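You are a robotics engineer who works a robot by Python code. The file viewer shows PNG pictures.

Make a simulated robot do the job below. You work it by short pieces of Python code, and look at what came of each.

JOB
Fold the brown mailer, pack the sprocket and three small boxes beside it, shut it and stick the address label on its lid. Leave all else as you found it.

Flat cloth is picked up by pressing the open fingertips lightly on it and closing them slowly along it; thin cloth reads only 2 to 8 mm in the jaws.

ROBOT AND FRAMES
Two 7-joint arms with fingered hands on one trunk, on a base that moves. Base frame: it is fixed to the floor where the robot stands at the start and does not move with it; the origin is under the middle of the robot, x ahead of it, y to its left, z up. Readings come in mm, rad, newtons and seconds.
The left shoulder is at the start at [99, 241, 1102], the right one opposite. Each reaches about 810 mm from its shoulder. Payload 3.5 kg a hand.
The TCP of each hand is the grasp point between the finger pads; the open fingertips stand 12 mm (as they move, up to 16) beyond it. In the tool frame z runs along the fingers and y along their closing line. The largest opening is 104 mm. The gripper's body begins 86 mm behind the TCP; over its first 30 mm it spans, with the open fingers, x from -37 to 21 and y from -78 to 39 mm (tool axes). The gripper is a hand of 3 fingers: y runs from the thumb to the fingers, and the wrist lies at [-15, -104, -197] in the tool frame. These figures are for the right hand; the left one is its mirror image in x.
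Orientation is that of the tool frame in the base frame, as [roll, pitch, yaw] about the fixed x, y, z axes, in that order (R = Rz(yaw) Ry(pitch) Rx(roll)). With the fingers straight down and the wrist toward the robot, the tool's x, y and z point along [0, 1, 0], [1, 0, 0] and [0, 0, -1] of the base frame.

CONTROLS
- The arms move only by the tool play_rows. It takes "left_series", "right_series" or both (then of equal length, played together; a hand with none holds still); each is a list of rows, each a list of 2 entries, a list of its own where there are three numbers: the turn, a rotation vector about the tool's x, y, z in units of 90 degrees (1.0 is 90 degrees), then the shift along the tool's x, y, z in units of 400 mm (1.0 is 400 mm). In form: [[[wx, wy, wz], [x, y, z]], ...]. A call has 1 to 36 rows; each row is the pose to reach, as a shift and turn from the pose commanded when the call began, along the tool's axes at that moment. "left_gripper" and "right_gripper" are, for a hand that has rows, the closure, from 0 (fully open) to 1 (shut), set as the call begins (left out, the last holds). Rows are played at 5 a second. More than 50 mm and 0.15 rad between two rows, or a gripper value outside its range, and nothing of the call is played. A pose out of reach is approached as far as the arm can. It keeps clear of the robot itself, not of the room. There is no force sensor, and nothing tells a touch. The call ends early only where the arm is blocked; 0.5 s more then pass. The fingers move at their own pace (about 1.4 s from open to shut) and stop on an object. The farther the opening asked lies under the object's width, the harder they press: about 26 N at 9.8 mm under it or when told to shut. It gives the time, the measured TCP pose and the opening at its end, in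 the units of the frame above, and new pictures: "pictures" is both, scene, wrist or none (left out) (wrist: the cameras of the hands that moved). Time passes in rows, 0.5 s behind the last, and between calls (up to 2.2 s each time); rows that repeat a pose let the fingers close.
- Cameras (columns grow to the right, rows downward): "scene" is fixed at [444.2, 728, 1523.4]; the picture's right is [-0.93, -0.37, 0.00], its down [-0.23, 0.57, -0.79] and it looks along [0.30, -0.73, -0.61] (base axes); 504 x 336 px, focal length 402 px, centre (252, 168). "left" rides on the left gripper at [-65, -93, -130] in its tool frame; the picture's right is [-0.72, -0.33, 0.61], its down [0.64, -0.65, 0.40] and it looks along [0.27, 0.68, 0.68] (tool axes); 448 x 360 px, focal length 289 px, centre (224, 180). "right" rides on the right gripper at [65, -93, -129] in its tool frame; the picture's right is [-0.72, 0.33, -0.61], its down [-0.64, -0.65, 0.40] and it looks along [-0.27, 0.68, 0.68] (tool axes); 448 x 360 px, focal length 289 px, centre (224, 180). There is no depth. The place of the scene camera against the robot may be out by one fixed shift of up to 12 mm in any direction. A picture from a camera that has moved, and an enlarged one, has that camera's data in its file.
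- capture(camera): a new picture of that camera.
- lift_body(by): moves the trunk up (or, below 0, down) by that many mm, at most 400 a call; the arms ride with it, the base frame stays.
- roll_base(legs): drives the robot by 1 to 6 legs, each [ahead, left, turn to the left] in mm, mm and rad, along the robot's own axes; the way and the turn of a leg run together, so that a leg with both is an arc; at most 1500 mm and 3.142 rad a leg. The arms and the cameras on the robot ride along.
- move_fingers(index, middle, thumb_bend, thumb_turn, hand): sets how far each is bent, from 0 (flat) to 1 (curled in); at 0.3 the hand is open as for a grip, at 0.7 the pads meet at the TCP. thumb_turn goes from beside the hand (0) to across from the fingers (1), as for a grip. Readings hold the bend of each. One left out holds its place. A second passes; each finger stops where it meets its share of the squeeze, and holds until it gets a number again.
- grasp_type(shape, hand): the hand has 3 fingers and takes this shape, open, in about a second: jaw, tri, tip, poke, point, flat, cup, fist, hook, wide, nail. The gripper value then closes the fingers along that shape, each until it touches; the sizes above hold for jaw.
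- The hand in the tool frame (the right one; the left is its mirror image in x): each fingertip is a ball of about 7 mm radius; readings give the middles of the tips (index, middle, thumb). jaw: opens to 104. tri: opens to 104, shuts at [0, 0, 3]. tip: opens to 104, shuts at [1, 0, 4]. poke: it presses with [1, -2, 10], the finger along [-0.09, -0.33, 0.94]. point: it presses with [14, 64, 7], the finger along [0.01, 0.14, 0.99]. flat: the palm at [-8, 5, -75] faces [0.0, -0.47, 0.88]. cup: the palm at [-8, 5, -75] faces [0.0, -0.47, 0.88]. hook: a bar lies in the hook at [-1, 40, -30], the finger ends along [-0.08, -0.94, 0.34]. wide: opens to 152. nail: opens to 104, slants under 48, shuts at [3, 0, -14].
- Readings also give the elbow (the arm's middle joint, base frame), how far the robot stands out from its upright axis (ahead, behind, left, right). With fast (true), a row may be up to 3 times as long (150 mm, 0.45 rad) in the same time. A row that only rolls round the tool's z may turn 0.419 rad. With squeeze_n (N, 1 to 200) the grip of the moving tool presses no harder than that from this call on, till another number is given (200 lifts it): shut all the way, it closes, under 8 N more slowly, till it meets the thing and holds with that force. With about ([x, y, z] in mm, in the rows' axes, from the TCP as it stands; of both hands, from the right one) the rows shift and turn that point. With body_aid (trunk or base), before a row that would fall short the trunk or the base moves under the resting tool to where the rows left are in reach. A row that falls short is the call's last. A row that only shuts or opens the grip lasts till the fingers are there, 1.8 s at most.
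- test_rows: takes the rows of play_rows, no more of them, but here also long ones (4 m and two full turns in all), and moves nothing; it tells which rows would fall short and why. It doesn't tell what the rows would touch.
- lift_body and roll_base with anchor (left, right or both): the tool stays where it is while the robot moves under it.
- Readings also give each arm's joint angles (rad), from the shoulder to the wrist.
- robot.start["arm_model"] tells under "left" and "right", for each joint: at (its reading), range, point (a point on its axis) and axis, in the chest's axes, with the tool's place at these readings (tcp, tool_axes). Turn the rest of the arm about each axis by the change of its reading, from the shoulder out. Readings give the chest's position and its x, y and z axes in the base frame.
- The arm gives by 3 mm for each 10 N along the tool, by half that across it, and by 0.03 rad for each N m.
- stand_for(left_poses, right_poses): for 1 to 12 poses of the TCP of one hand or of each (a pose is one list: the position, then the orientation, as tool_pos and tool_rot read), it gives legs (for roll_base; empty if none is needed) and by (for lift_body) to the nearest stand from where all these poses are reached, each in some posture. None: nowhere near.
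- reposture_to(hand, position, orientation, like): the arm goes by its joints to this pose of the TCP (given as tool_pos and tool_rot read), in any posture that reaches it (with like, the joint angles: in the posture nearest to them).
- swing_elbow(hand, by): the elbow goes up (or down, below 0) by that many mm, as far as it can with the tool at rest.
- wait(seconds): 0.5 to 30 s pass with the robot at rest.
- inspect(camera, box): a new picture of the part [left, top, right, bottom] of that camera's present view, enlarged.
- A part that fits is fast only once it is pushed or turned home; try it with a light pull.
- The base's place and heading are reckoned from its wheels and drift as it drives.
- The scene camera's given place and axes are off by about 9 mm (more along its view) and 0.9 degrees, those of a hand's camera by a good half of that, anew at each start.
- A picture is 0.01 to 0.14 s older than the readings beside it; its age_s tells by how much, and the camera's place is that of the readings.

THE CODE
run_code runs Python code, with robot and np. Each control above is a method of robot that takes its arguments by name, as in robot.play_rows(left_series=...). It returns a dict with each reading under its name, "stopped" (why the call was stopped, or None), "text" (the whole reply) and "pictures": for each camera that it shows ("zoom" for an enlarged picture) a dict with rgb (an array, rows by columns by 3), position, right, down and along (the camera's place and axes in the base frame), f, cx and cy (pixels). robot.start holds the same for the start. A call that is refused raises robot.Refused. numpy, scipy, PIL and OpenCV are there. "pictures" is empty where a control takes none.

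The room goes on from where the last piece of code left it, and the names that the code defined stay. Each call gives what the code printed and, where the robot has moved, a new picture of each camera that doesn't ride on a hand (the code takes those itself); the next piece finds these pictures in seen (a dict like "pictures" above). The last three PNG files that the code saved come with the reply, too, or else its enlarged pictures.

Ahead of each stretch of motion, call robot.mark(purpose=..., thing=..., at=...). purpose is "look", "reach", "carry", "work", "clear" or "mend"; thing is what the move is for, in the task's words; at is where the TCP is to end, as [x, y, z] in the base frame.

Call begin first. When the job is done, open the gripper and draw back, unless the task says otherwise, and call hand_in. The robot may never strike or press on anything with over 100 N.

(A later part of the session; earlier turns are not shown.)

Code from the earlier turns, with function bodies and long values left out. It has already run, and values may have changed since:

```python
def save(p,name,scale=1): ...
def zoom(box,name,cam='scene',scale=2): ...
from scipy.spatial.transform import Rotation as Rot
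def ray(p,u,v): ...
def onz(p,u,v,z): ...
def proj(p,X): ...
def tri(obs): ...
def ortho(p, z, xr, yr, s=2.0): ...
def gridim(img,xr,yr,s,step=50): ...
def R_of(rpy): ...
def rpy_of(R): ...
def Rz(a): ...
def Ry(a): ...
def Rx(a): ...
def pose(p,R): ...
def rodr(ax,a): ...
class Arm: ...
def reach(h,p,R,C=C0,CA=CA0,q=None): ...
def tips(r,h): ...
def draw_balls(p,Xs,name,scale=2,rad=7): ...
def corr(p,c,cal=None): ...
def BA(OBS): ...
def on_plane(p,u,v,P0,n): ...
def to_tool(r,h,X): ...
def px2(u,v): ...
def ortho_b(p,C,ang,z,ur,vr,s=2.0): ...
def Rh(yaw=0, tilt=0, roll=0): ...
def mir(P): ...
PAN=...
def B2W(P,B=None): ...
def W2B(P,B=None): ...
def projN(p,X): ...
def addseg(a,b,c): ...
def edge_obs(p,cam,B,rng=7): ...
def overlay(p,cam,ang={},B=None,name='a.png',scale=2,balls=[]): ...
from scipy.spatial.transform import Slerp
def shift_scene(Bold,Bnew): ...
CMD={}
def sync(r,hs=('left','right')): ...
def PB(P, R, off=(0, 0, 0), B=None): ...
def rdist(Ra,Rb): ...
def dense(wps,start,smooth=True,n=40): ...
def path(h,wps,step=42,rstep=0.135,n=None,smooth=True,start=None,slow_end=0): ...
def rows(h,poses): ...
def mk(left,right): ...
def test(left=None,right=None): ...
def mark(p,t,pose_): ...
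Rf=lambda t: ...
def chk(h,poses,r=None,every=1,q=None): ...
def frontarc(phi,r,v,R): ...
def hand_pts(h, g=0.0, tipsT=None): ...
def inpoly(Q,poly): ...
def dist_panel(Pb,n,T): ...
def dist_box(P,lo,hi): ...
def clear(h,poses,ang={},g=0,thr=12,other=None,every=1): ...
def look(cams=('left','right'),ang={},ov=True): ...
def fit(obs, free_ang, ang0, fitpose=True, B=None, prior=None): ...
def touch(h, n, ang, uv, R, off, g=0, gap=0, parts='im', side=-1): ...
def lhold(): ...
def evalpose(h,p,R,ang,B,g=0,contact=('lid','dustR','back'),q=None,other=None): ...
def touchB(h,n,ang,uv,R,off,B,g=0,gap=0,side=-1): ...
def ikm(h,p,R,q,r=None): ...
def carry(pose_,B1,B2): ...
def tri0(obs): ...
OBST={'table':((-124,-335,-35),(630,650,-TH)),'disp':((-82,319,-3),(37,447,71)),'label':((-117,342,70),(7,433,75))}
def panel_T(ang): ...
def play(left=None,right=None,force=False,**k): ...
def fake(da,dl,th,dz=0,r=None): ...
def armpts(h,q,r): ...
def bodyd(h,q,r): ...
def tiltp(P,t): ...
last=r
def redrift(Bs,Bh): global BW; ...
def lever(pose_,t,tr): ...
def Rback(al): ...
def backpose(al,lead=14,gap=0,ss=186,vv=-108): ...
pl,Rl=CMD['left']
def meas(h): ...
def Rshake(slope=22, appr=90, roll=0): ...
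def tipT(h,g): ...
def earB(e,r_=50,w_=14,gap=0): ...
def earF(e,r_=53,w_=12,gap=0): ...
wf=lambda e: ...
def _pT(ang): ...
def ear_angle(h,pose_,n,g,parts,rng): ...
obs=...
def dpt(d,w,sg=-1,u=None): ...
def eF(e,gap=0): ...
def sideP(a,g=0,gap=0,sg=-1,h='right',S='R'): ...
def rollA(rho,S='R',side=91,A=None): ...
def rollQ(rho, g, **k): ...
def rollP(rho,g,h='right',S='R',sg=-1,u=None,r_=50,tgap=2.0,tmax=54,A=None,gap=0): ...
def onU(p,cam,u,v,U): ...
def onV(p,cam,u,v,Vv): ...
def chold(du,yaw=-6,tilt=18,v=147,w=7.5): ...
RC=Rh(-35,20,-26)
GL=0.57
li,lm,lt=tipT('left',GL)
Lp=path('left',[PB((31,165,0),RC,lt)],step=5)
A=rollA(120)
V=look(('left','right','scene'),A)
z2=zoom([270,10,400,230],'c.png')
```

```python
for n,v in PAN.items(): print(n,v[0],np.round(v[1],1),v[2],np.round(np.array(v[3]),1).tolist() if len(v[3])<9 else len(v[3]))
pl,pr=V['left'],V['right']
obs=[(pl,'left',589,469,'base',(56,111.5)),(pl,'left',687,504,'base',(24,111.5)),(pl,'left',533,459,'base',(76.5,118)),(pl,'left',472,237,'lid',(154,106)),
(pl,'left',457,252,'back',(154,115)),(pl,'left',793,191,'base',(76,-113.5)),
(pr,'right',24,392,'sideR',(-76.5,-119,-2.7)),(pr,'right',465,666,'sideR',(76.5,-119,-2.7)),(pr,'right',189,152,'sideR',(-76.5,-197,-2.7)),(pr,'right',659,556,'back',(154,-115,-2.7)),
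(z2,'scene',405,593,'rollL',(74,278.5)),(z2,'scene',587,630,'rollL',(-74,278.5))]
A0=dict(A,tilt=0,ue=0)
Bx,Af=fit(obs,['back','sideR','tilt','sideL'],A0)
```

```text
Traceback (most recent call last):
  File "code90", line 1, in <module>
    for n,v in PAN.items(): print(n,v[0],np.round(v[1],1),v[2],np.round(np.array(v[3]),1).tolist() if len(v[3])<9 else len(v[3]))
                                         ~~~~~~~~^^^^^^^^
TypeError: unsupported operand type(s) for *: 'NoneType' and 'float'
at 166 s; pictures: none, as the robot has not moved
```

```python
for n,v in PAN.items(): print(n,v[0],v[1],v[2],np.round(np.array(v[3]),1).tolist() if len(v[3])<9 else len(v[3]))
pl,pr=V['left'],V['right']
obs=[(pl,'left',589,469,'base',(56,111.5)),(pl,'left',687,504,'base',(24,111.5)),(pl,'left',533,459,'base',(76.5,118)),(pl,'left',472,237,'lid',(154,106)),
(pl,'left',457,252,'back',(154,115)),(pl,'left',793,191,'base',(76,-113.5)),
(pr,'right',24,392,'sideR',(-76.5,-119,-2.7)),(pr,'right',465,666,'sideR',(76.5,-119,-2.7)),(pr,'right',189,152,'sideR',(-76.5,-197,-2.7)),(pr,'right',659,556,'back',(154,-115,-2.7)),
(z2,'scene',405,593,'rollL',(74,278.5)),(z2,'scene',587,630,'rollL',(-74,278.5))]
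A0=dict(A,tilt=0,ue=0)
Bx,Af=fit(obs,['back','sideR','tilt','sideL'],A0)
```

```text
base None None None [[-76.5, -119.0], [76.5, -119.0], [76.5, 119.0], [-76.5, 119.0]]
front base (-76.5, 0) (0, 1) [[-76.5, 115.0], [-154.0, 115.0], [-154.0, -115.0], [-76.5, -115.0]]
back base (76.5, 0) (0, -1) [[76.5, -115.0], [154.0, -115.0], [154.0, 115.0], [76.5, 115.0]]
lid back (154, 0) (0, -1) [[154.0, -106.0], [301.5, -106.0], [301.5, 106.0], [154.0, 106.0]]
tuck lid (301.5, 0) (0, -1) 10
dustL lid (0, 106) (1, 0) 9
earBL back (0, 115) (1, 0) [[79.5, 115.0], [79.5, 182.0], [83.5, 186.0], [136.0, 186.0], [148.5, 161.0], [151.5, 115.0]]
earFL front (0, 115) (1, 0) [[-79.5, 115.0], [-79.5, 182.0], [-83.5, 186.0], [-136.0, 186.0], [-148.5, 161.0], [-151.5, 115.0]]
sideL base (0, 119) (1, 0) [[77.5, 119.0], [77.5, 197.0], [-77.5, 197.0], [-77.5, 119.0]]
stripL sideL (0, 197) (1, 0) [[73.5, 197.0], [73.5, 203.0], [-73.5, 203.0], [-73.5, 197.0]]
rollL stripL (0, 203) (1, 0) [[73.5, 203.0], [70.5, 278.5], [-70.5, 278.5], [-73.5, 203.0]]
dustR lid (0, -106) (-1, 0) 9
earBR back (0, -115) (-1, 0) [[79.5, -115.0], [79.5, -182.0], [83.5, -186.0], [136.0, -186.0], [148.5, -161.0], [151.5, -115.0]]
earFR front (0, -115) (-1, 0) [[-79.5, -115.0], [-79.5, -182.0], [-83.5, -186.0], [-136.0, -186.0], [-148.5, -161.0], [-151.5, -115.0]]
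sideR base (0, -119) (-1, 0) [[77.5, -119.0], [77.5, -197.0], [-77.5, -197.0], [-77.5, -119.0]]
stripR sideR (0, -197) (-1, 0) [[73.5, -197.0], [73.5, -203.0], [-73.5, -203.0], [-73.5, -197.0]]
rollR stripR (0, -203) (-1, 0) [[73.5, -203.0], [70.5, -278.5], [-70.5, -278.5], [-73.5, -203.0]]
B [ 542.56 -261.46    3.95  852.8 ] in table frame [-129.31  -69.54    0.  ] -1.5219719179635467 {'back': 82.4, 'sideR': 84.8, 'tilt': 0.2, 'sideL': -0.7} res [ 0.94 -0.65 -0.14 -0.58 -0.48  0.54  0.78  2.16 -0.72  1.64  0.17  1.63 -1.01  0.27  0.14  2.51 -0.02 -0.07  3.37 -2.06 -4.18 -1.2   2.06  2.03]
at 166 s; pictures: none, as the robot has not moved
```

```python
BOX=Bx.copy(); Af['tilt']=0; Af['sideL']=0
for h in ('left','right'):
    print(h,W2B(tips(last,h)).round(1).tolist(),'tcp',W2B(meas(h)[0]).round(1),'cmd',W2B(CMD[h][0]).round(1))
print(tipT('left',0.57))
clear('left',[meas('left')],Af,g=0.64,thr=15)
z3=zoom([340,0,448,110],'a.png','left'); z4=zoom([60,40,340,260],'b.png','right'); z5=zoom([315,85,395,145],'c.png')
```

```text
left [[84.7, 134.9, 18.0], [100.2, 142.1, 11.9], [62.3, 152.4, 9.2]] tcp [ 72.2 148.7  10.7] cmd [ 71.8 150.5  11.5]
right [[20.5, -64.4, 55.1], [37.5, -65.2, 55.4], [24.0, -129.1, 23.6]] tcp [ 25.3 -98.5  42.8] cmd [ 26.3 -98.4  45.5]
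(array([-6.  , 29.14,  3.74]), array([11.  , 29.19,  3.83]), array([ -0.  , -30.23,   2.66]))
l 0 ['back/i 11', 'dustL/i 13', 'earBL/i -1', 'sideL/t -7', 'table/t -5']
at 166 s; pictures: a.png, b.png, c.png
```

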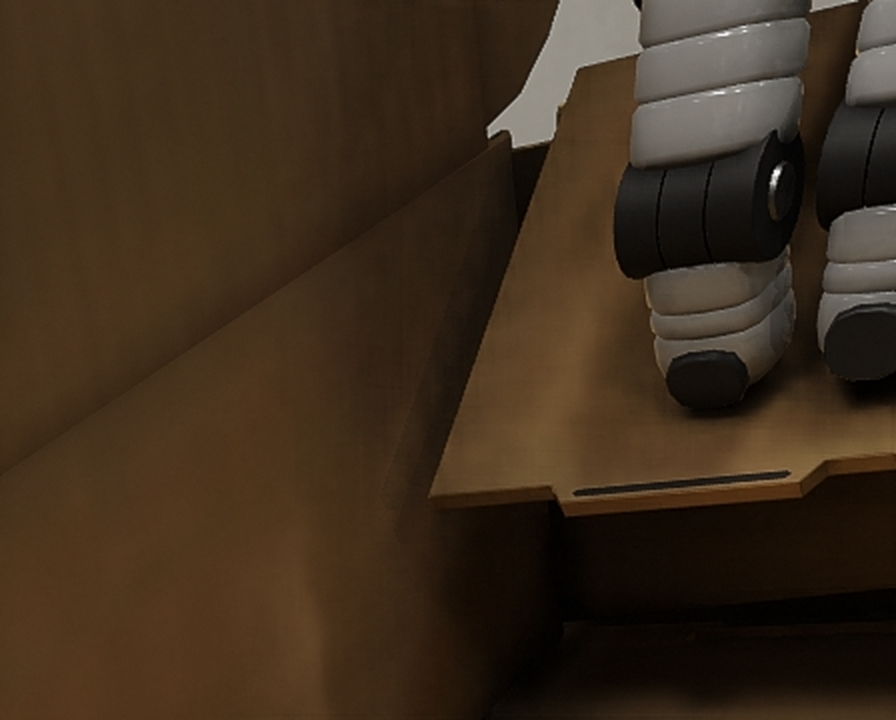

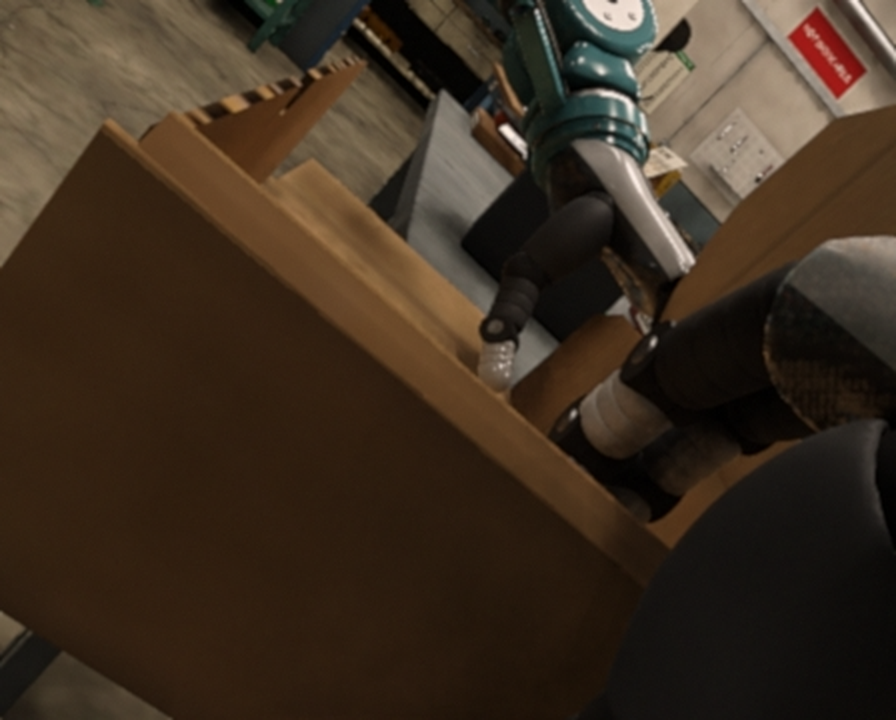

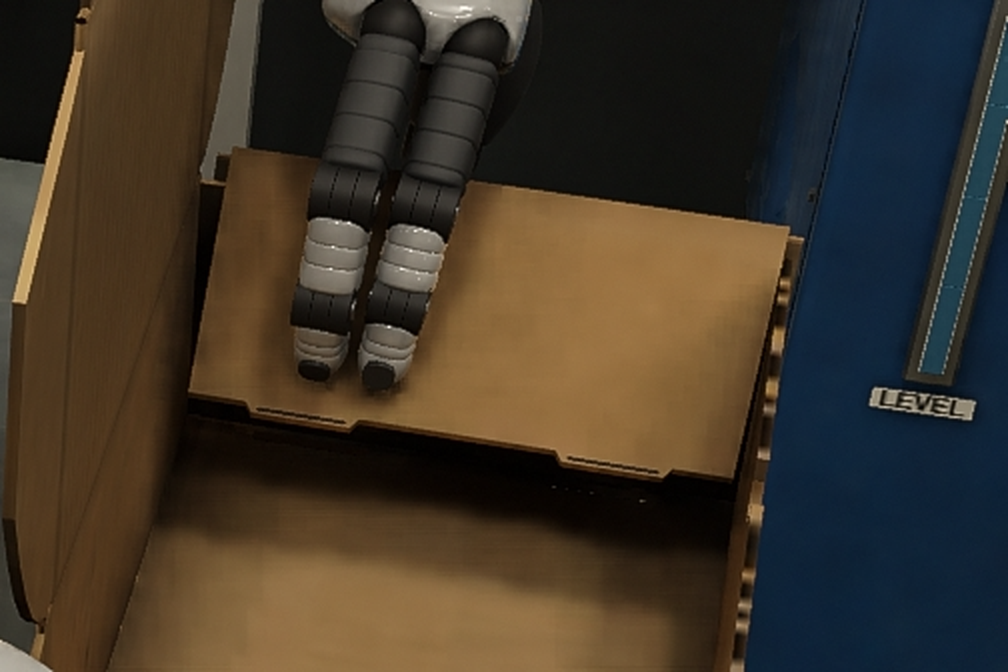

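```python
print(PAN['dustL'][3]); print(PAN['tuck'][3]); print(OBST)
MY=np.diag([1.,-1,1]); MX=np.diag([-1.,1,1])
def mir(R): return MY@R@MX
def RshL(s,a=90,r=0): return mir(Rshake(s,a,r))
print(RshL(12).round(2)); print(Ry(10).round(2))
def backpinch(a,v=110,r_=56,s=12,dz=0,ap=90):
    Rr=Ry(90-a); P=np.array([76.5,0,0])+Rr@np.array([1.35,v,r_])+[0,0,dz]
    return PB(P,Rr@RshL(s,ap),(0,0,3))
for s in (5,12,20,28):
  for v in (106,112):
    print(s,v); clear('left',[backpinch(82.4,v,56,s)],Af,g=0.5,thr=12)
chk('left',[backpinch(82.4),backpinch(90)])
```

```text
[(156, 106), (158, 118), (163, 128), (172, 139), (185, 151), (200, 163), (218.5, 175), (271, 175), (295, 106)]
[(301.5, -101), (352, -101), (362, -98), (370, -90), (373, -80), (373, 80), (370, 90), (362, 98), (352, 101), (301.5, 101)]
{'table': ((-124, -335, -35), (630, 650, -2.7)), 'disp': ((-82, 319, -3), (37, 447, 71)), 'label': ((-117, 342, 70), (7, 433, 75))}
[[-0.    1.    0.  ]
 [ 0.21  0.   -0.98]
 [-0.98 -0.   -0.21]]
[[ 0.98  0.    0.17]
 [ 0.    1.    0.  ]
 [-0.17  0.    0.98]]
5 106
l 0 ['earBL/palm2 2']
5 112
l 0 ['earBL/palm2 8']
12 106
l 0 ['earBL/palm2 3']
12 112
l 0 ['earBL/palm2 8']
20 106
l 0 ['earBL/palm2 9']
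20 112
28 106
28 112
0 tcp [ 85. 113.  56.] wrist [-15. 309.  96.] elb [-266.  393.  185.] q [ 0.49  0.57 -0.79  1.34  2.21 -0.53 -0.09] m0.65 j5 
1 tcp [ 78. 113.  57.] wrist [-27. 309.  83.] elb [-289.  366.  161.] q [ 0.35  0.46 -0.55  1.34  2.09 -0.63 -0.23] m0.77 j5 
at 166 s; pictures: none, as the robot has not moved
```

```python
p0,R0=CMD['left']; T0=backpinch(82.4,110,56,20)
Rm=Slerp([0,1],Rot.from_matrix([R0,T0[1]]))([0.15,0.65]).as_matrix() if 'Rot' in globals() else None
if Rm is None:
    from scipy.spatial.transform import Rotation as Rot
    Rm=Slerp([0,1],Rot.from_matrix([R0,T0[1]]))([0.15,0.65]).as_matrix()
print(rdist(R0,T0[1]))
for mid in [((75,155,24),(81,143,44)),((77,158,25),(83,150,48)),((74,152,22),(80,135,38))]:
    pl_=path('left',[(B2W(mid[0]),Rm[0]),(B2W(mid[1]),Rm[1]),T0],step=25)
    print(mid,len(pl_)); clear('left',pl_,Af,g=0.42,thr=9)
```

```text
0.9570196241590269
((75, 155, 24), (81, 143, 44)) 8
l 0 ['sideL/t 2', 'table/t 5']
((77, 158, 25), (83, 150, 48)) 8
l 0 ['sideL/t 3', 'table/t 6']
((74, 152, 22), (80, 135, 38)) 8
l 0 ['sideL/t 1', 'table/t 3']
l 1 ['sideL/t 8']
at 166 s; pictures: none, as the robot has not moved
```

```python
pl_=path('left',[(B2W((75,155,24)),Rm[0]),(B2W((81,143,44)),Rm[1]),T0],step=25)
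clear('left',pl_,Af,g=0.57,thr=6)
mark('mend','brown mailer: back wall',T0)
r=play(left=pl_)
V=look(('left','right','scene'),Af)
```

```text
l 0 ['sideL/t 4']
left n 8 tcpB [ 86.77 110.65  57.2 ] errB [ 1.39 -2.17  0.85] rot err 0.007 open 46.0 tipsB [[116.7, 105.5, 57.2], [114.5, 109.9, 41.4], [55.9, 108.0, 60.4]] q [0.668, 0.684, -1.08, 1.438, 2.185, -0.351, 0.047]
at 168 s; pictures: scene, a.png, b.png, c.png
```

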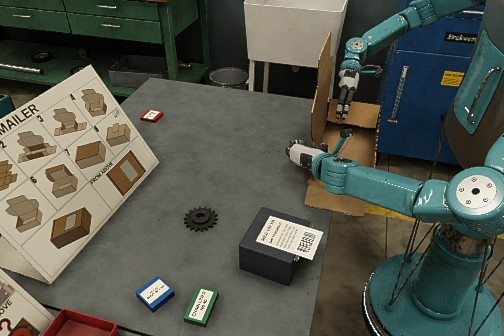

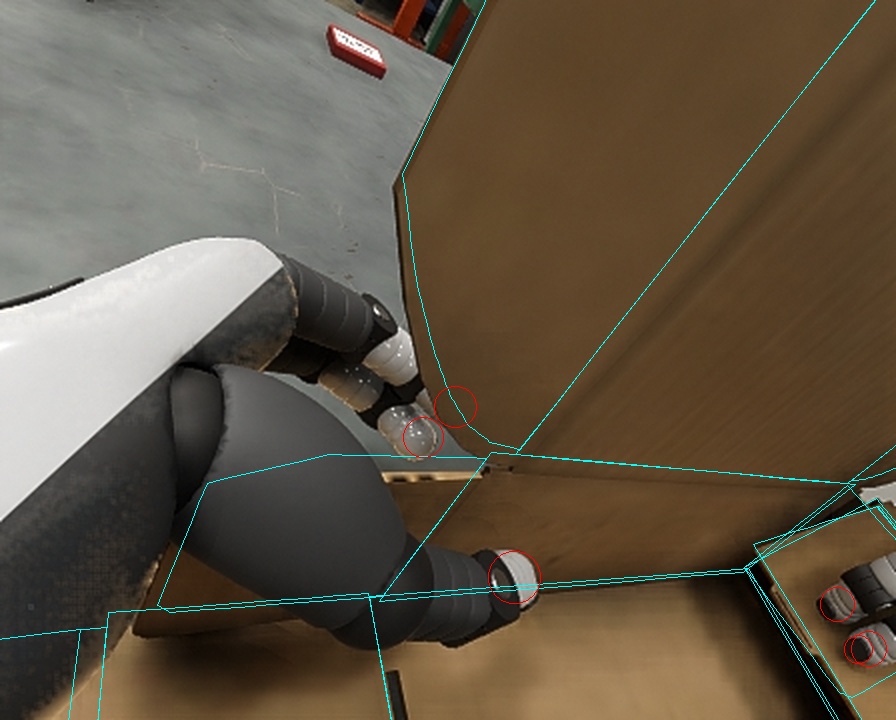

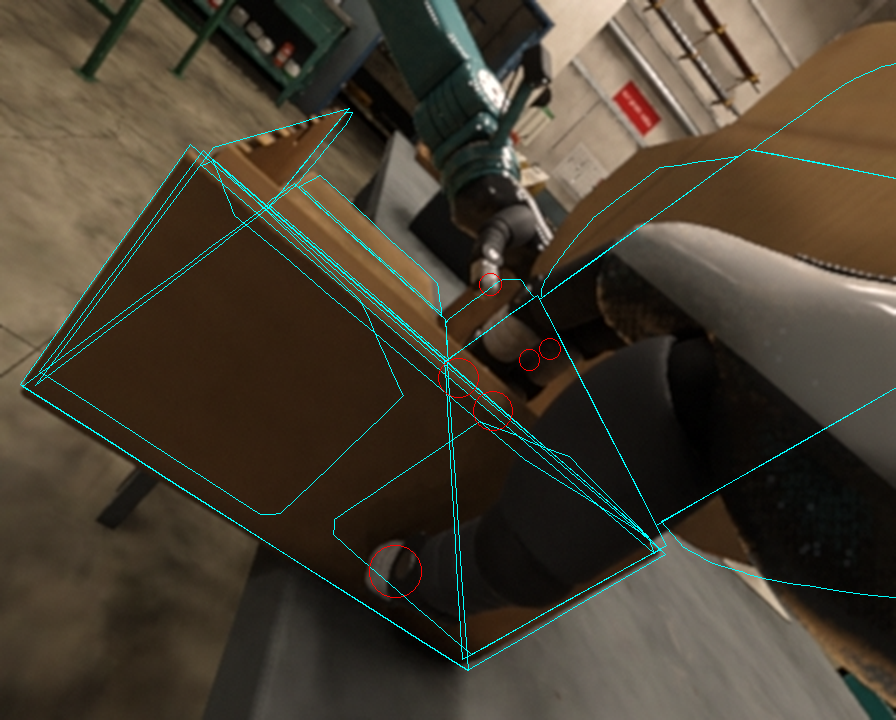

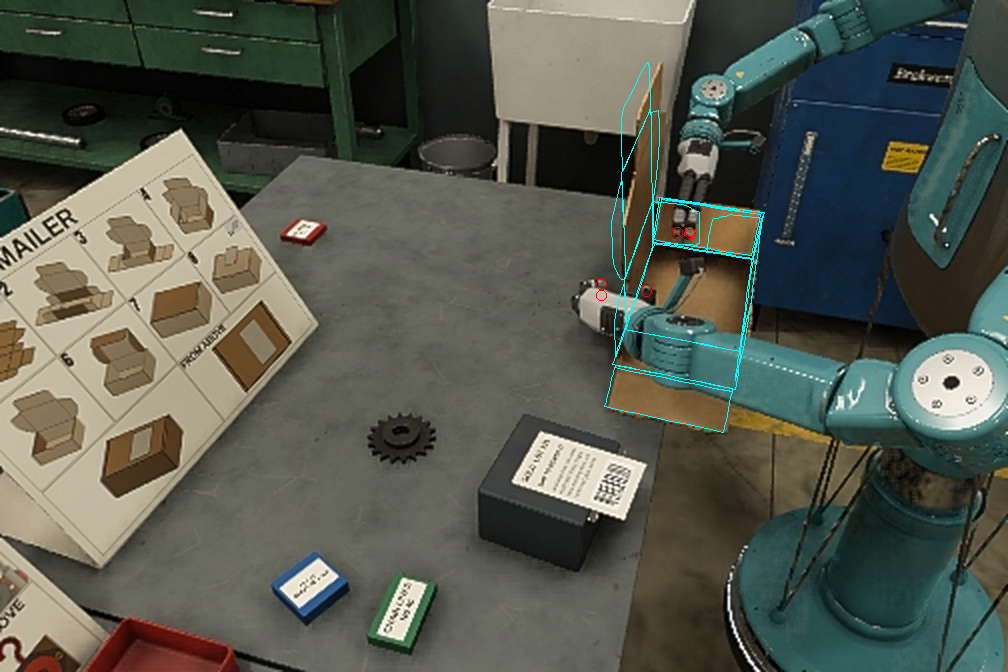

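```python
pl2=V['left']
save(pl2,'a.png',2)
obs=[(pl2,'left',513,466,'lid',(154,106)),(pl2,'left',485,472,'back',(154,115)),(pl2,'left',394,187,'dustL',(218.5,175)),(pl2,'left',393,672,'base',(56,111.5)),
(pl2,'left',135,636,'earBL',(79.5,184)),(pl2,'left',858,487,'back',(154,-115)),
(pr,'right',24,392,'sideR',(-76.5,-119,-2.7)),(pr,'right',465,666,'sideR',(76.5,-119,-2.7)),(pr,'right',189,152,'sideR',(-76.5,-197,-2.7)),(pr,'right',659,556,'back',(154,-115,-2.7)),
(z2,'scene',405,593,'rollL',(74,278.5)),(z2,'scene',587,630,'rollL',(-74,278.5)),(z2,'scene',495,65,'tuck',(371,-86))]
Bx,Af=fit(obs,['back','sideR','earBL','tilt','lid'],dict(Af,earBL=0,ue=5))
overlay(pl2,'left',Af,Bx,'b.png')
```

```text
B [ 541.27 -258.77    4.54  852.8 ] in table frame [-130.33  -66.73    0.  ] -0.9321712348646569 {'back': 84.0, 'sideR': 83.5, 'earBL': 1.6, 'tilt': 0.2, 'lid': 3.5} res [-0.28  0.2   0.52 -1.83  0.86  2.01  0.23 -1.39  2.57 -0.2  -0.67  0.42 -0.13 -0.53  0.05  0.05  0.1   0.19  1.67 -5.37 -0.94  0.57  5.9   2.82 -0.3   1.98]
at 168 s; pictures: a.png, b.png
```

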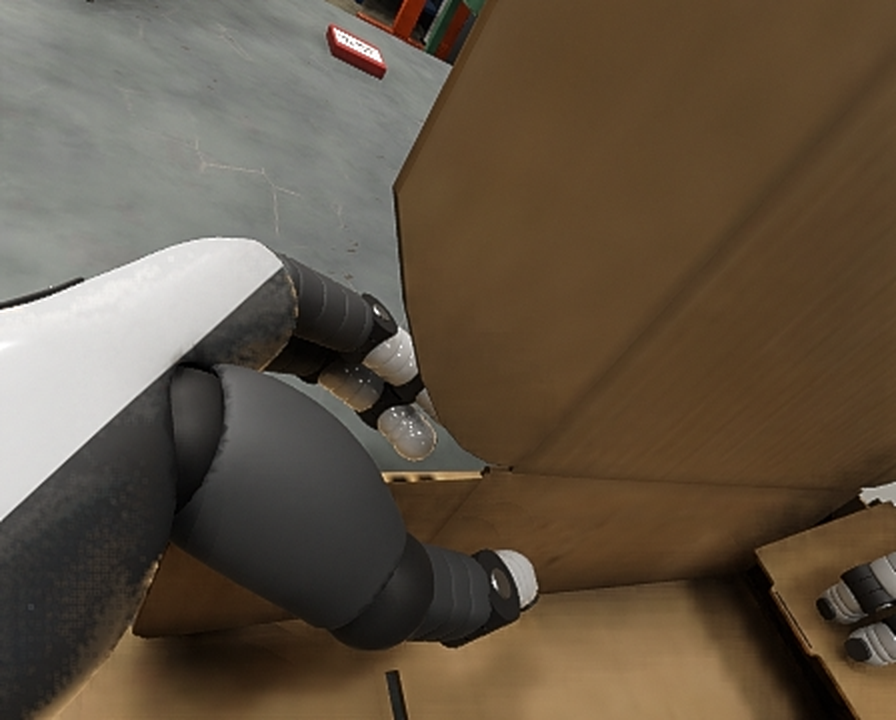

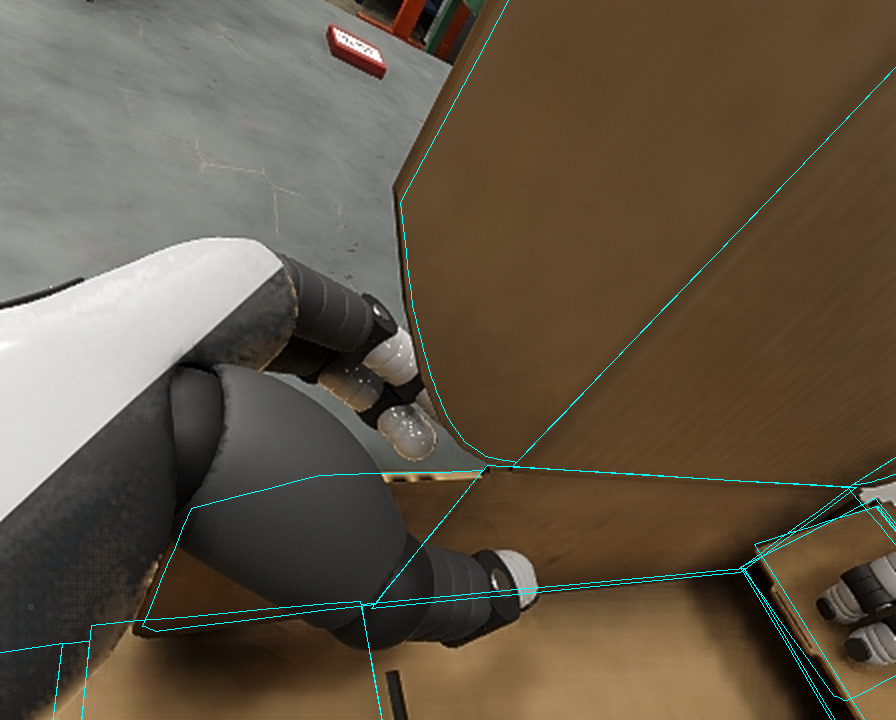

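```python
BOX=Bx.copy(); Af.update(tilt=0,back=85,lid=1)
T1=backpinch(86,110,56,20); T2=backpinch(90.5,110,56,20,dz=-2.5)
mark('work','brown mailer: back wall',T2)
r=play(left=[T1,T1,T1],lg=1.0)
r=play(left=path('left',[T2],n=2))
Af['back']=90; Af['lid']=0
V=look(('left','right','scene'),Af)
```

```text
left n 3 tcpB [ 83.16 110.83  58.5 ] errB [ 1.34 -1.99  1.71] rot err 0.001 open 19.7 tipsB [[101.0, 104.7, 61.4], [96.5, 111.1, 45.3], [64.9, 107.7, 59.1]] q [0.6, 0.691, -1.021, 1.468, 2.246, -0.332, -0.096]
left n 2 tcpB [ 78.   111.44  57.6 ] errB [ 0.64 -1.38  3.06] rot err 0.004 open 0.0 tipsB [[82.4, 105.8, 62.6], [82.0, 112.6, 45.7], [70.4, 108.6, 57.3]] q [0.511, 0.661, -0.913, 1.471, 2.255, -0.354, -0.232]
at 171 s; pictures: scene, a.png, b.png, c.png
```

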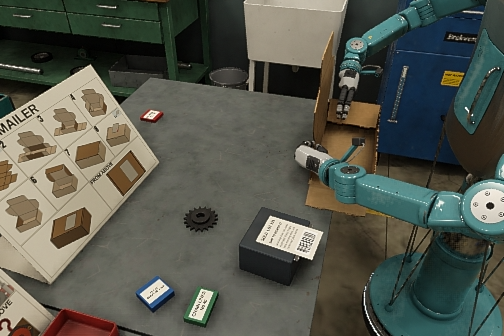

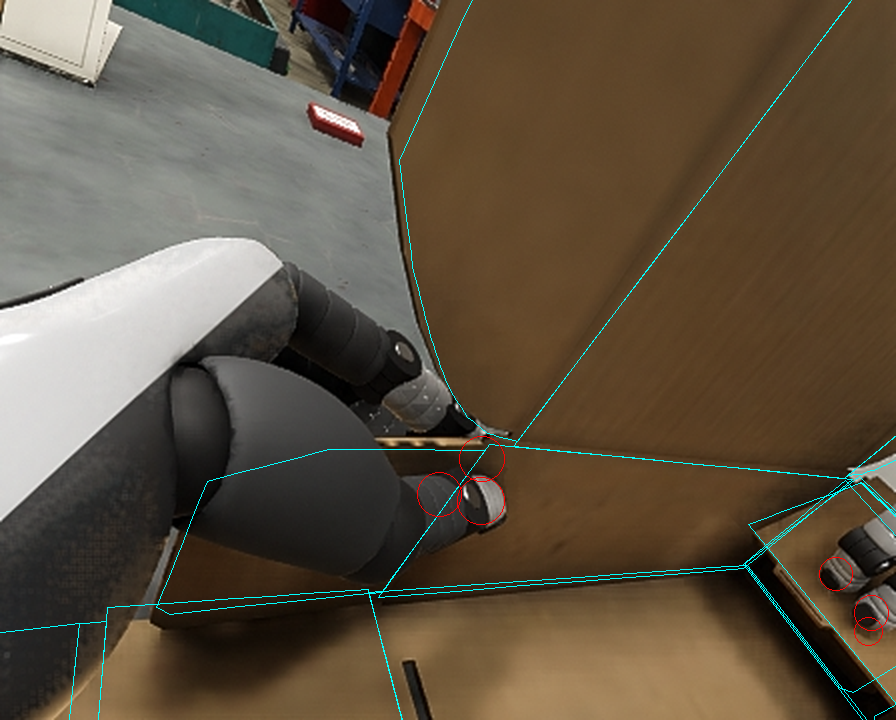

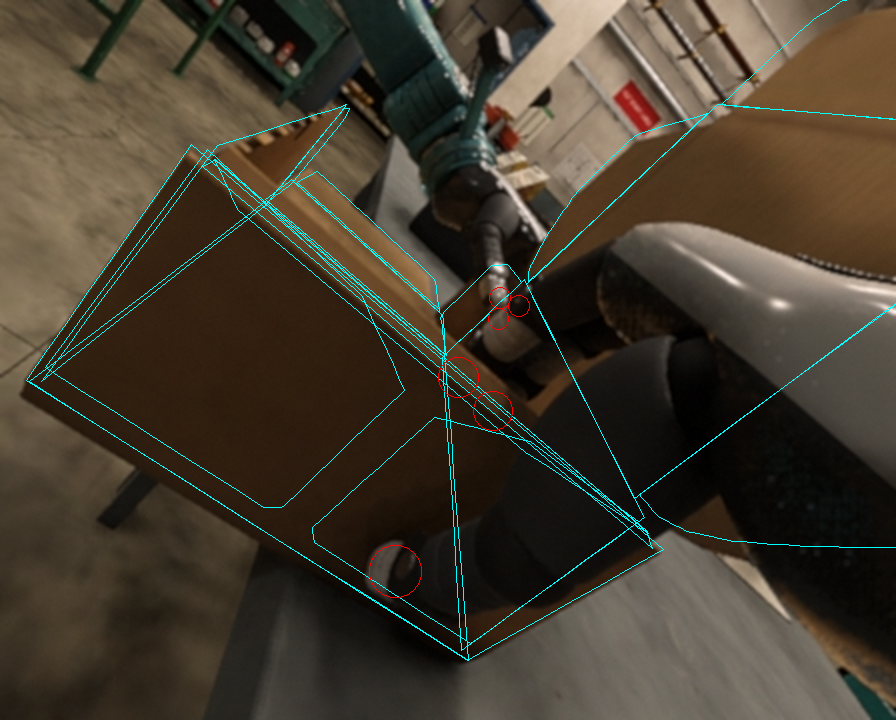

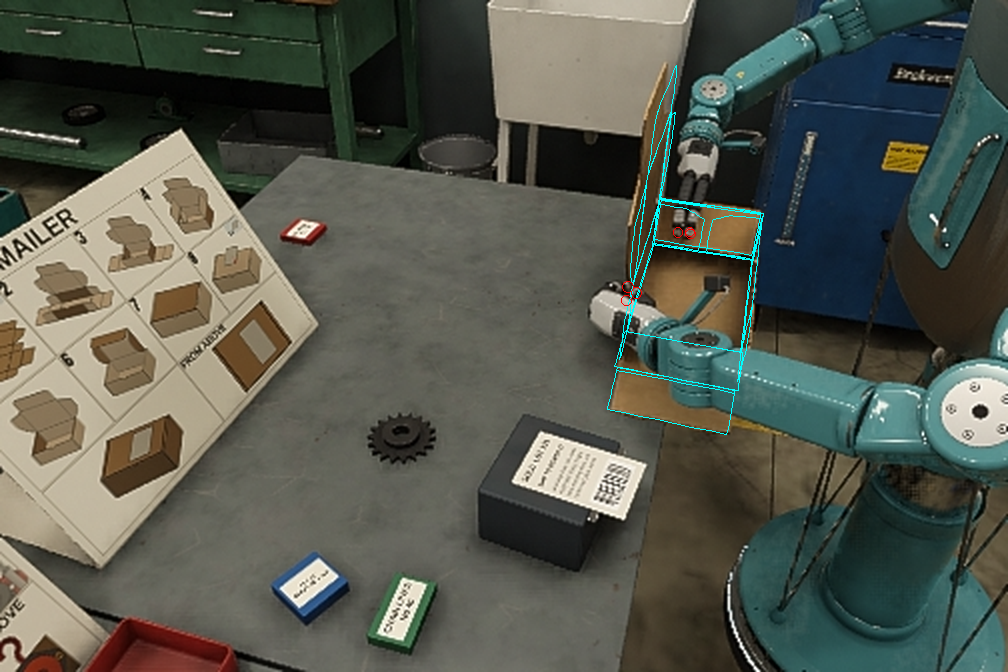

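```python
save(V['left'],'a.png',2); save(V['right'],'b.png',2); z3=zoom([350,210,448,330],'c.png','left')
```

```text
at 171 s; pictures: a.png, b.png, c.png
```

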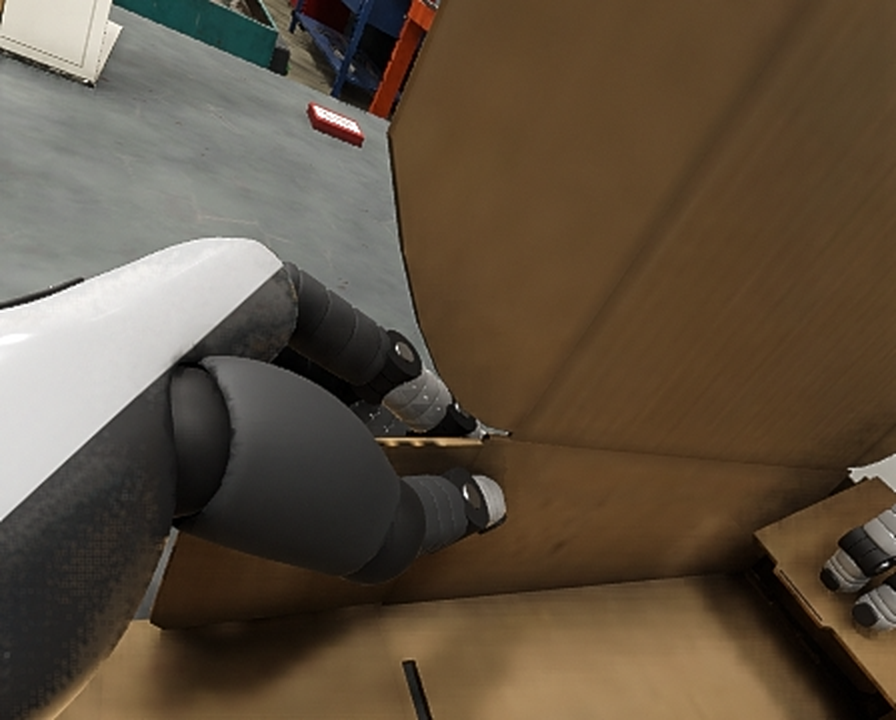

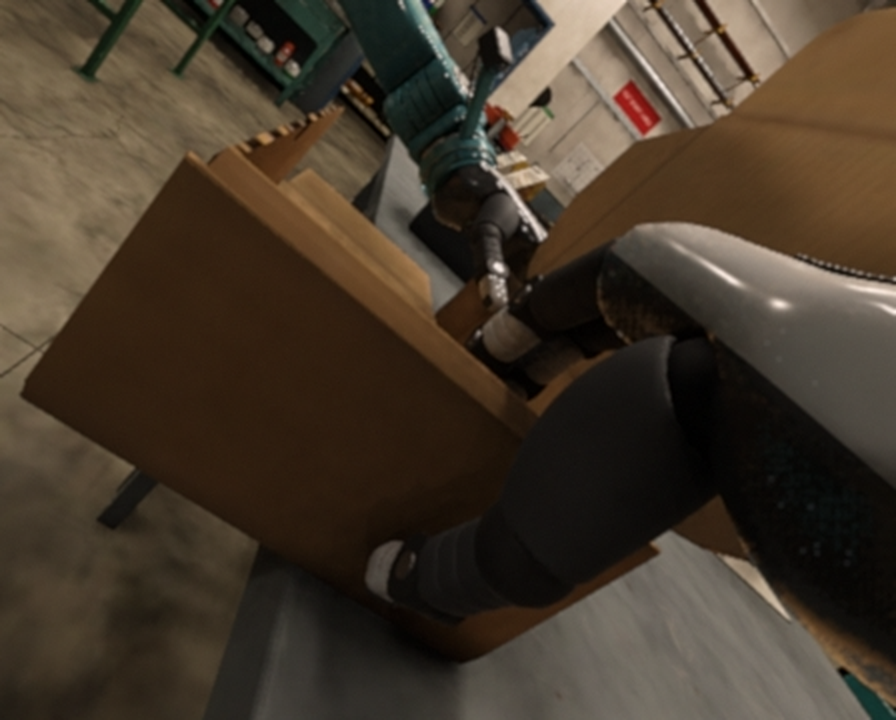

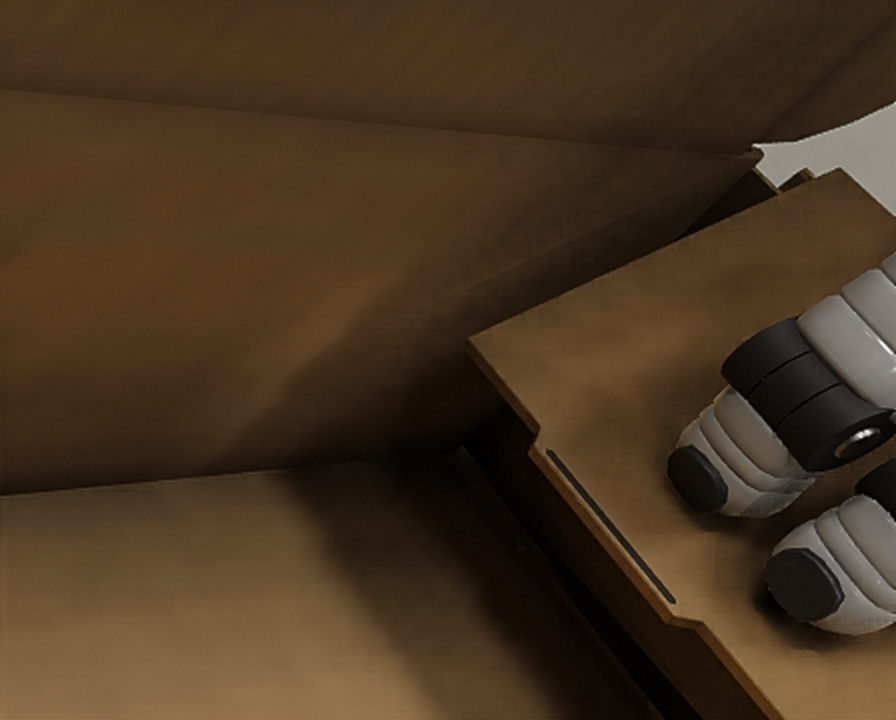

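```python
pl2=V['left']; pr=V['right']
obs=[(pl2,'left',512,436,'lid',(154,106)),(pl2,'left',487,438,'back',(154,115)),(pl2,'left',383,604,'back',(76.5,115)),(pl2,'left',408,661,'base',(56,111.5)),
(pl2,'left',162,628,'earBL',(79.5,182)),(z3,'left',760,152,'back',(154,-115)),(z3,'left',465,445,'back',(76.5,-115)),(z3,'left',806,170,'sideR',(77.5,-197,-2)),
(z3,'left',468,338,'rollR',(70.5,-278.5,-2.7)),(z3,'left',841,169,'rollR',(73.5,-203,-2.7)),
(pr,'right',23,393,'sideR',(-76.5,-119,-2.7)),(pr,'right',463,661,'sideR',(76.5,-119,-2.7)),(pr,'right',189,152,'sideR',(-76.5,-197,-2.7)),(pr,'right',659,552,'sideR',(77.5,-197,-2.7)),
(pr,'right',229,146,'rollR',(-73.5,-203,-2.7))]
Bx,Af=fit(obs,['back','sideR','earBL','tilt','stripR','rollR'],dict(Af,ue=5,stripR=60,rollR=60))
overlay(pl2,'left',Af,Bx,'a.png');overlay(z3,'left',Af,Bx,'b.png'); overlay(pr,'right',Af,Bx,'c.png')
```

```text
B [ 539.48 -259.3     5.24  852.8 ] in table frame [-132.16  -67.09    0.  ] -0.23913880398698772 {'back': 85.5, 'sideR': 83.6, 'earBL': 1.7, 'tilt': 0.8, 'stripR': 42.5, 'rollR': 86.7} res [-0.21  1.03 -0.   -0.18 -0.65  0.09 -0.06 -0.79  1.4  -0.22 -1.52  0.23 -3.5   0.7  -0.84  0.48 -0.12 -0.08 -0.5  -0.26 -1.14 -0.03  1.13  0.5  -1.6   0.05
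  1.57 -0.49 -1.32 -1.8 ]
at 171 s; pictures: a.png, b.png, c.png
```

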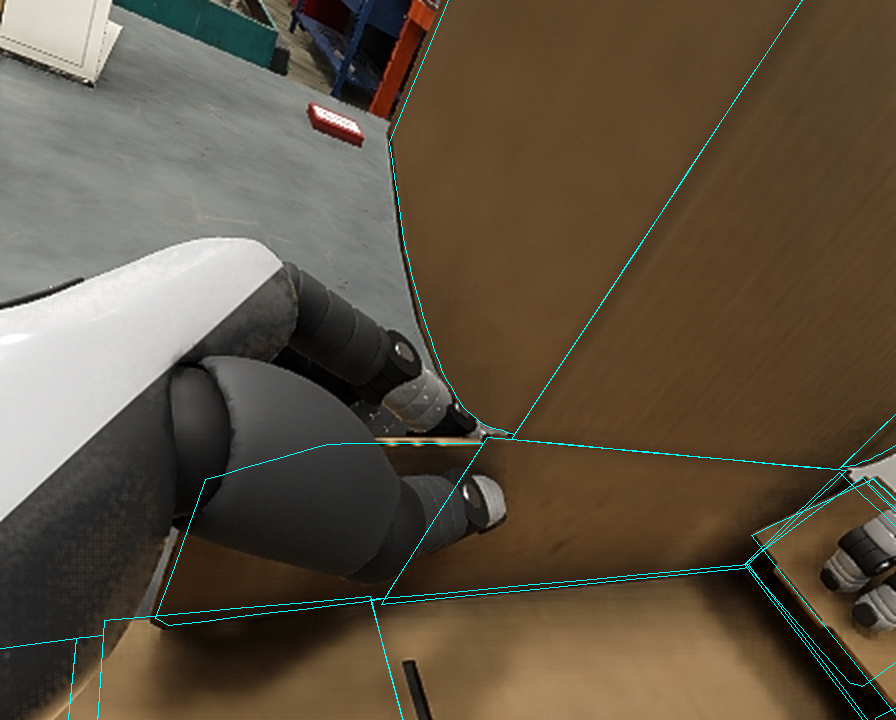

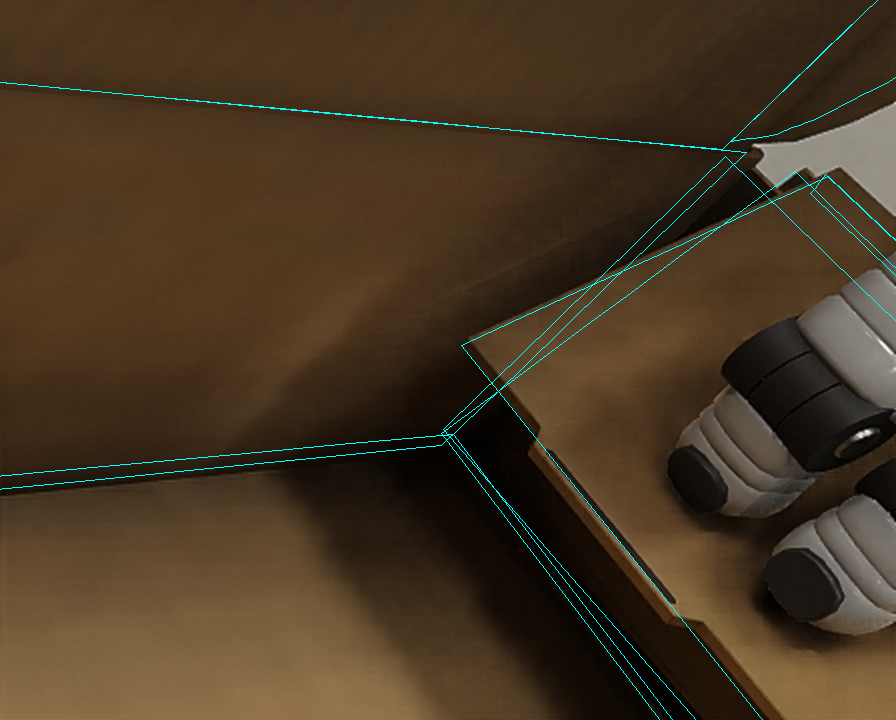

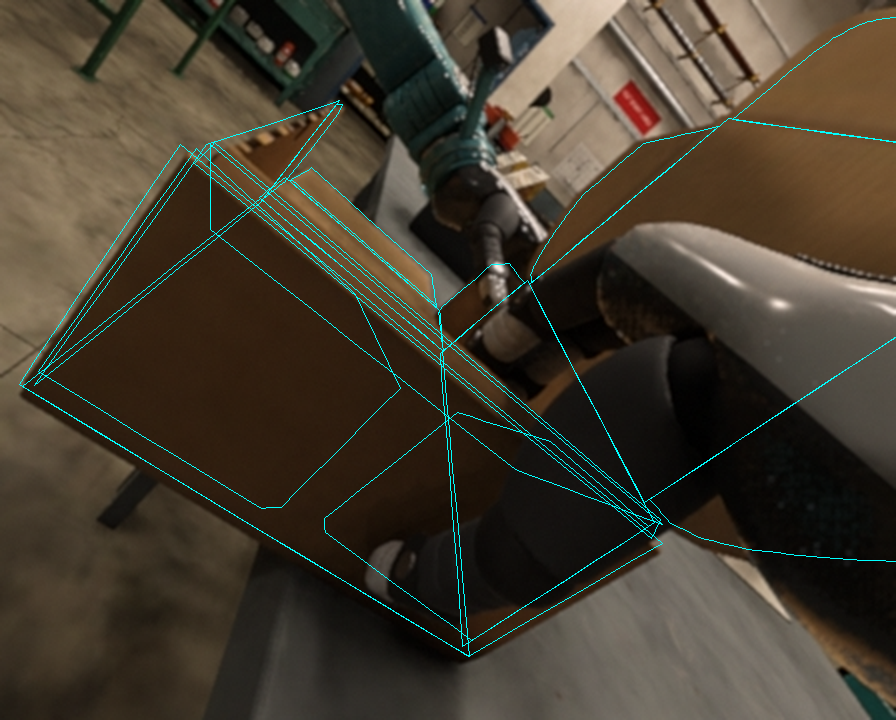

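```python
BOX=Bx.copy()
print(W2B(tips(last,'left')).round(1).tolist(),W2B(tips(last,'right')).round(1).tolist(), W2B(CMD['left'][0]),W2B(CMD['right'][0]))
pL,RL=CMD['left']; pR,RR_=CMD['right']; Bz=Rz(BOX[2])
TL=(pL+Bz@np.array([-4.5,0,-3.5]),Bz@Ry(-6)@Bz.T@RL)
TR=(pR+Bz@np.array([0,5,1.5]),RR_)
mark('work','brown mailer: back and right wall',TL)
r=play(left=path('left',[TL],n=2),right=path('right',[TR],n=2))
V=look(('left','right'),Af,ov=False); z3=zoom([350,200,448,330],'c.png','left')
```

```text
[[85.5, 105.2, 62.6], [85.2, 112.0, 45.7], [73.5, 108.1, 57.3]] [[21.5, -67.6, 55.9], [39.5, -69.0, 55.1], [23.8, -131.6, 23.6]] [ 80.55 112.24  54.54] [  26.98 -101.37   45.47]
left n 2 tcpB [ 76.58 111.17  56.  ] errB [ 0.54 -1.07  4.96] rot err 0.007 open 0.0 tipsB [[82.2, 106.3, 60.3], [81.8, 112.2, 44.6], [70.4, 108.9, 56.2]] q [0.408, 0.6, -0.766, 1.452, 2.274, -0.419, -0.422]
right n 2 tcpB [ 25.29 -96.81  45.9 ] errB [-1.68 -0.44 -1.07] rot err 0.005 open 53.2 tipsB [[21.8, -66.5, 57.4], [38.7, -66.3, 56.8], [23.7, -128.6, 26.7]] q [0.796, 0.932, -1.239, 1.655, -0.852, 0.646, 1.621]
at 172 s; pictures: scene, a.png, b.png, c.png
```

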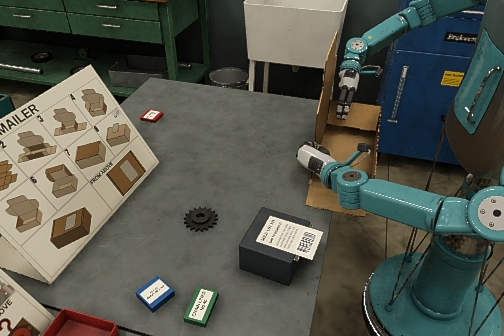

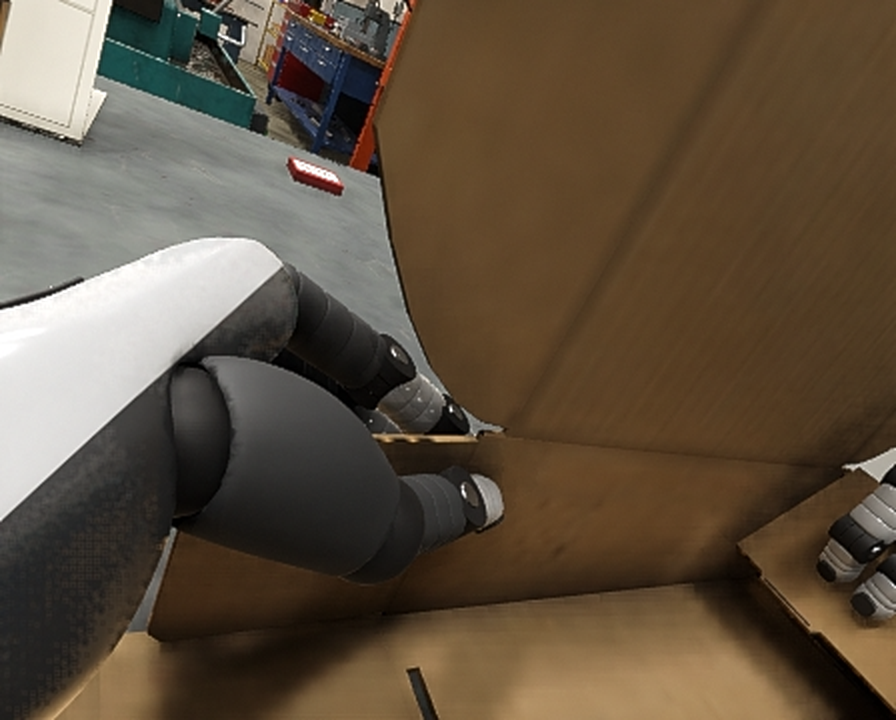

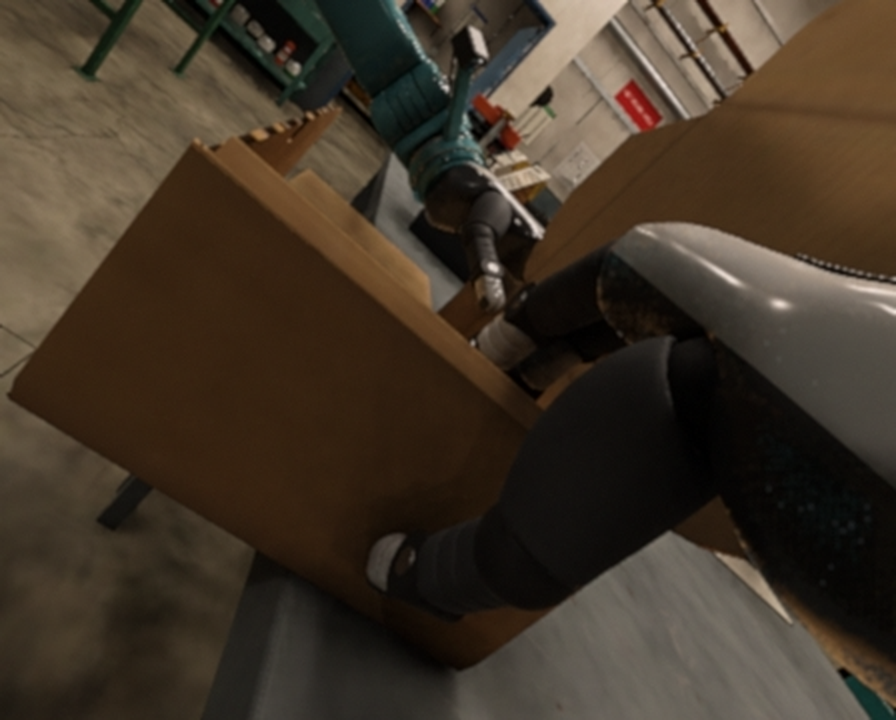

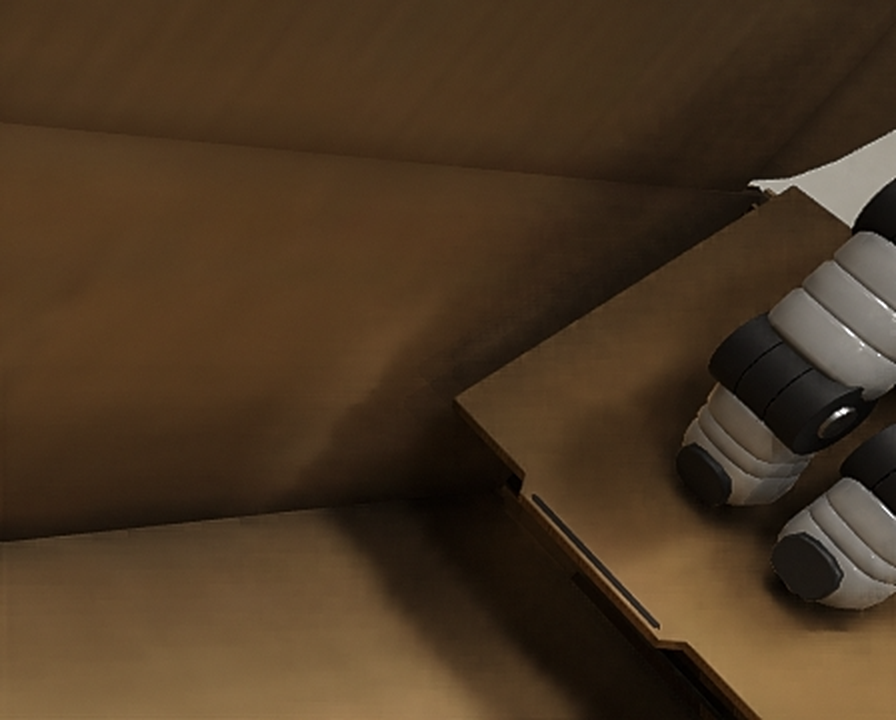

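```python
pl2=V['left']; pr=V['right']
obs=[(pl2,'left',506,432,'lid',(154,106)),(pl2,'left',481,435,'back',(154,115)),(pl2,'left',383,615,'back',(76.5,115)),(pl2,'left',413,669,'base',(56,111.5)),
(pl2,'left',160,641,'earBL',(79.5,182)),(z3,'left',758,190,'back',(154,-115)),(z3,'left',400,499,'back',((76.5,-115),(76.5,0))),
(z3,'left',455,401,'rollR',(70.5,-278.5,-2.7)),(z3,'left',794,186,'rollR',(73.5,-203,-2.7)),
(pr,'right',9,395,'sideR',(-76.5,-119,-2.7)),(pr,'right',461,670,'sideR',(76.5,-119,-2.7)),(pr,'right',194,140,'sideR',(-76.5,-197,-2.7)),
(pr,'right',233,138,'rollR',(-73.5,-203,-2.7))]
Bx,Af=fit(obs,['back','sideR','earBL','tilt','stripR','rollR'],dict(Af,ue=5,back=89,sideR=90))
overlay(z3,'left',Af,Bx,'b.png'); overlay(pr,'right',Af,Bx,'c.png')
```

```text
B [ 538.84 -258.3     5.11  852.8 ] in table frame [-132.71  -66.04    0.  ] -0.3652308437323981 {'back': 87.1, 'sideR': 91.5, 'earBL': 1.6, 'tilt': 0.6, 'stripR': 20.0, 'rollR': 110.6} res [-0.02  0.88  0.22 -0.68 -0.41  0.36 -0.33 -0.34  0.94 -0.2  -2.44  0.86 -0.11 -0.08 -0.02 -0.27  0.03 -0.44  0.03  0.89 -0.18 -0.34  0.38 -0.25 -2.17]
at 172 s; pictures: b.png, c.png
```

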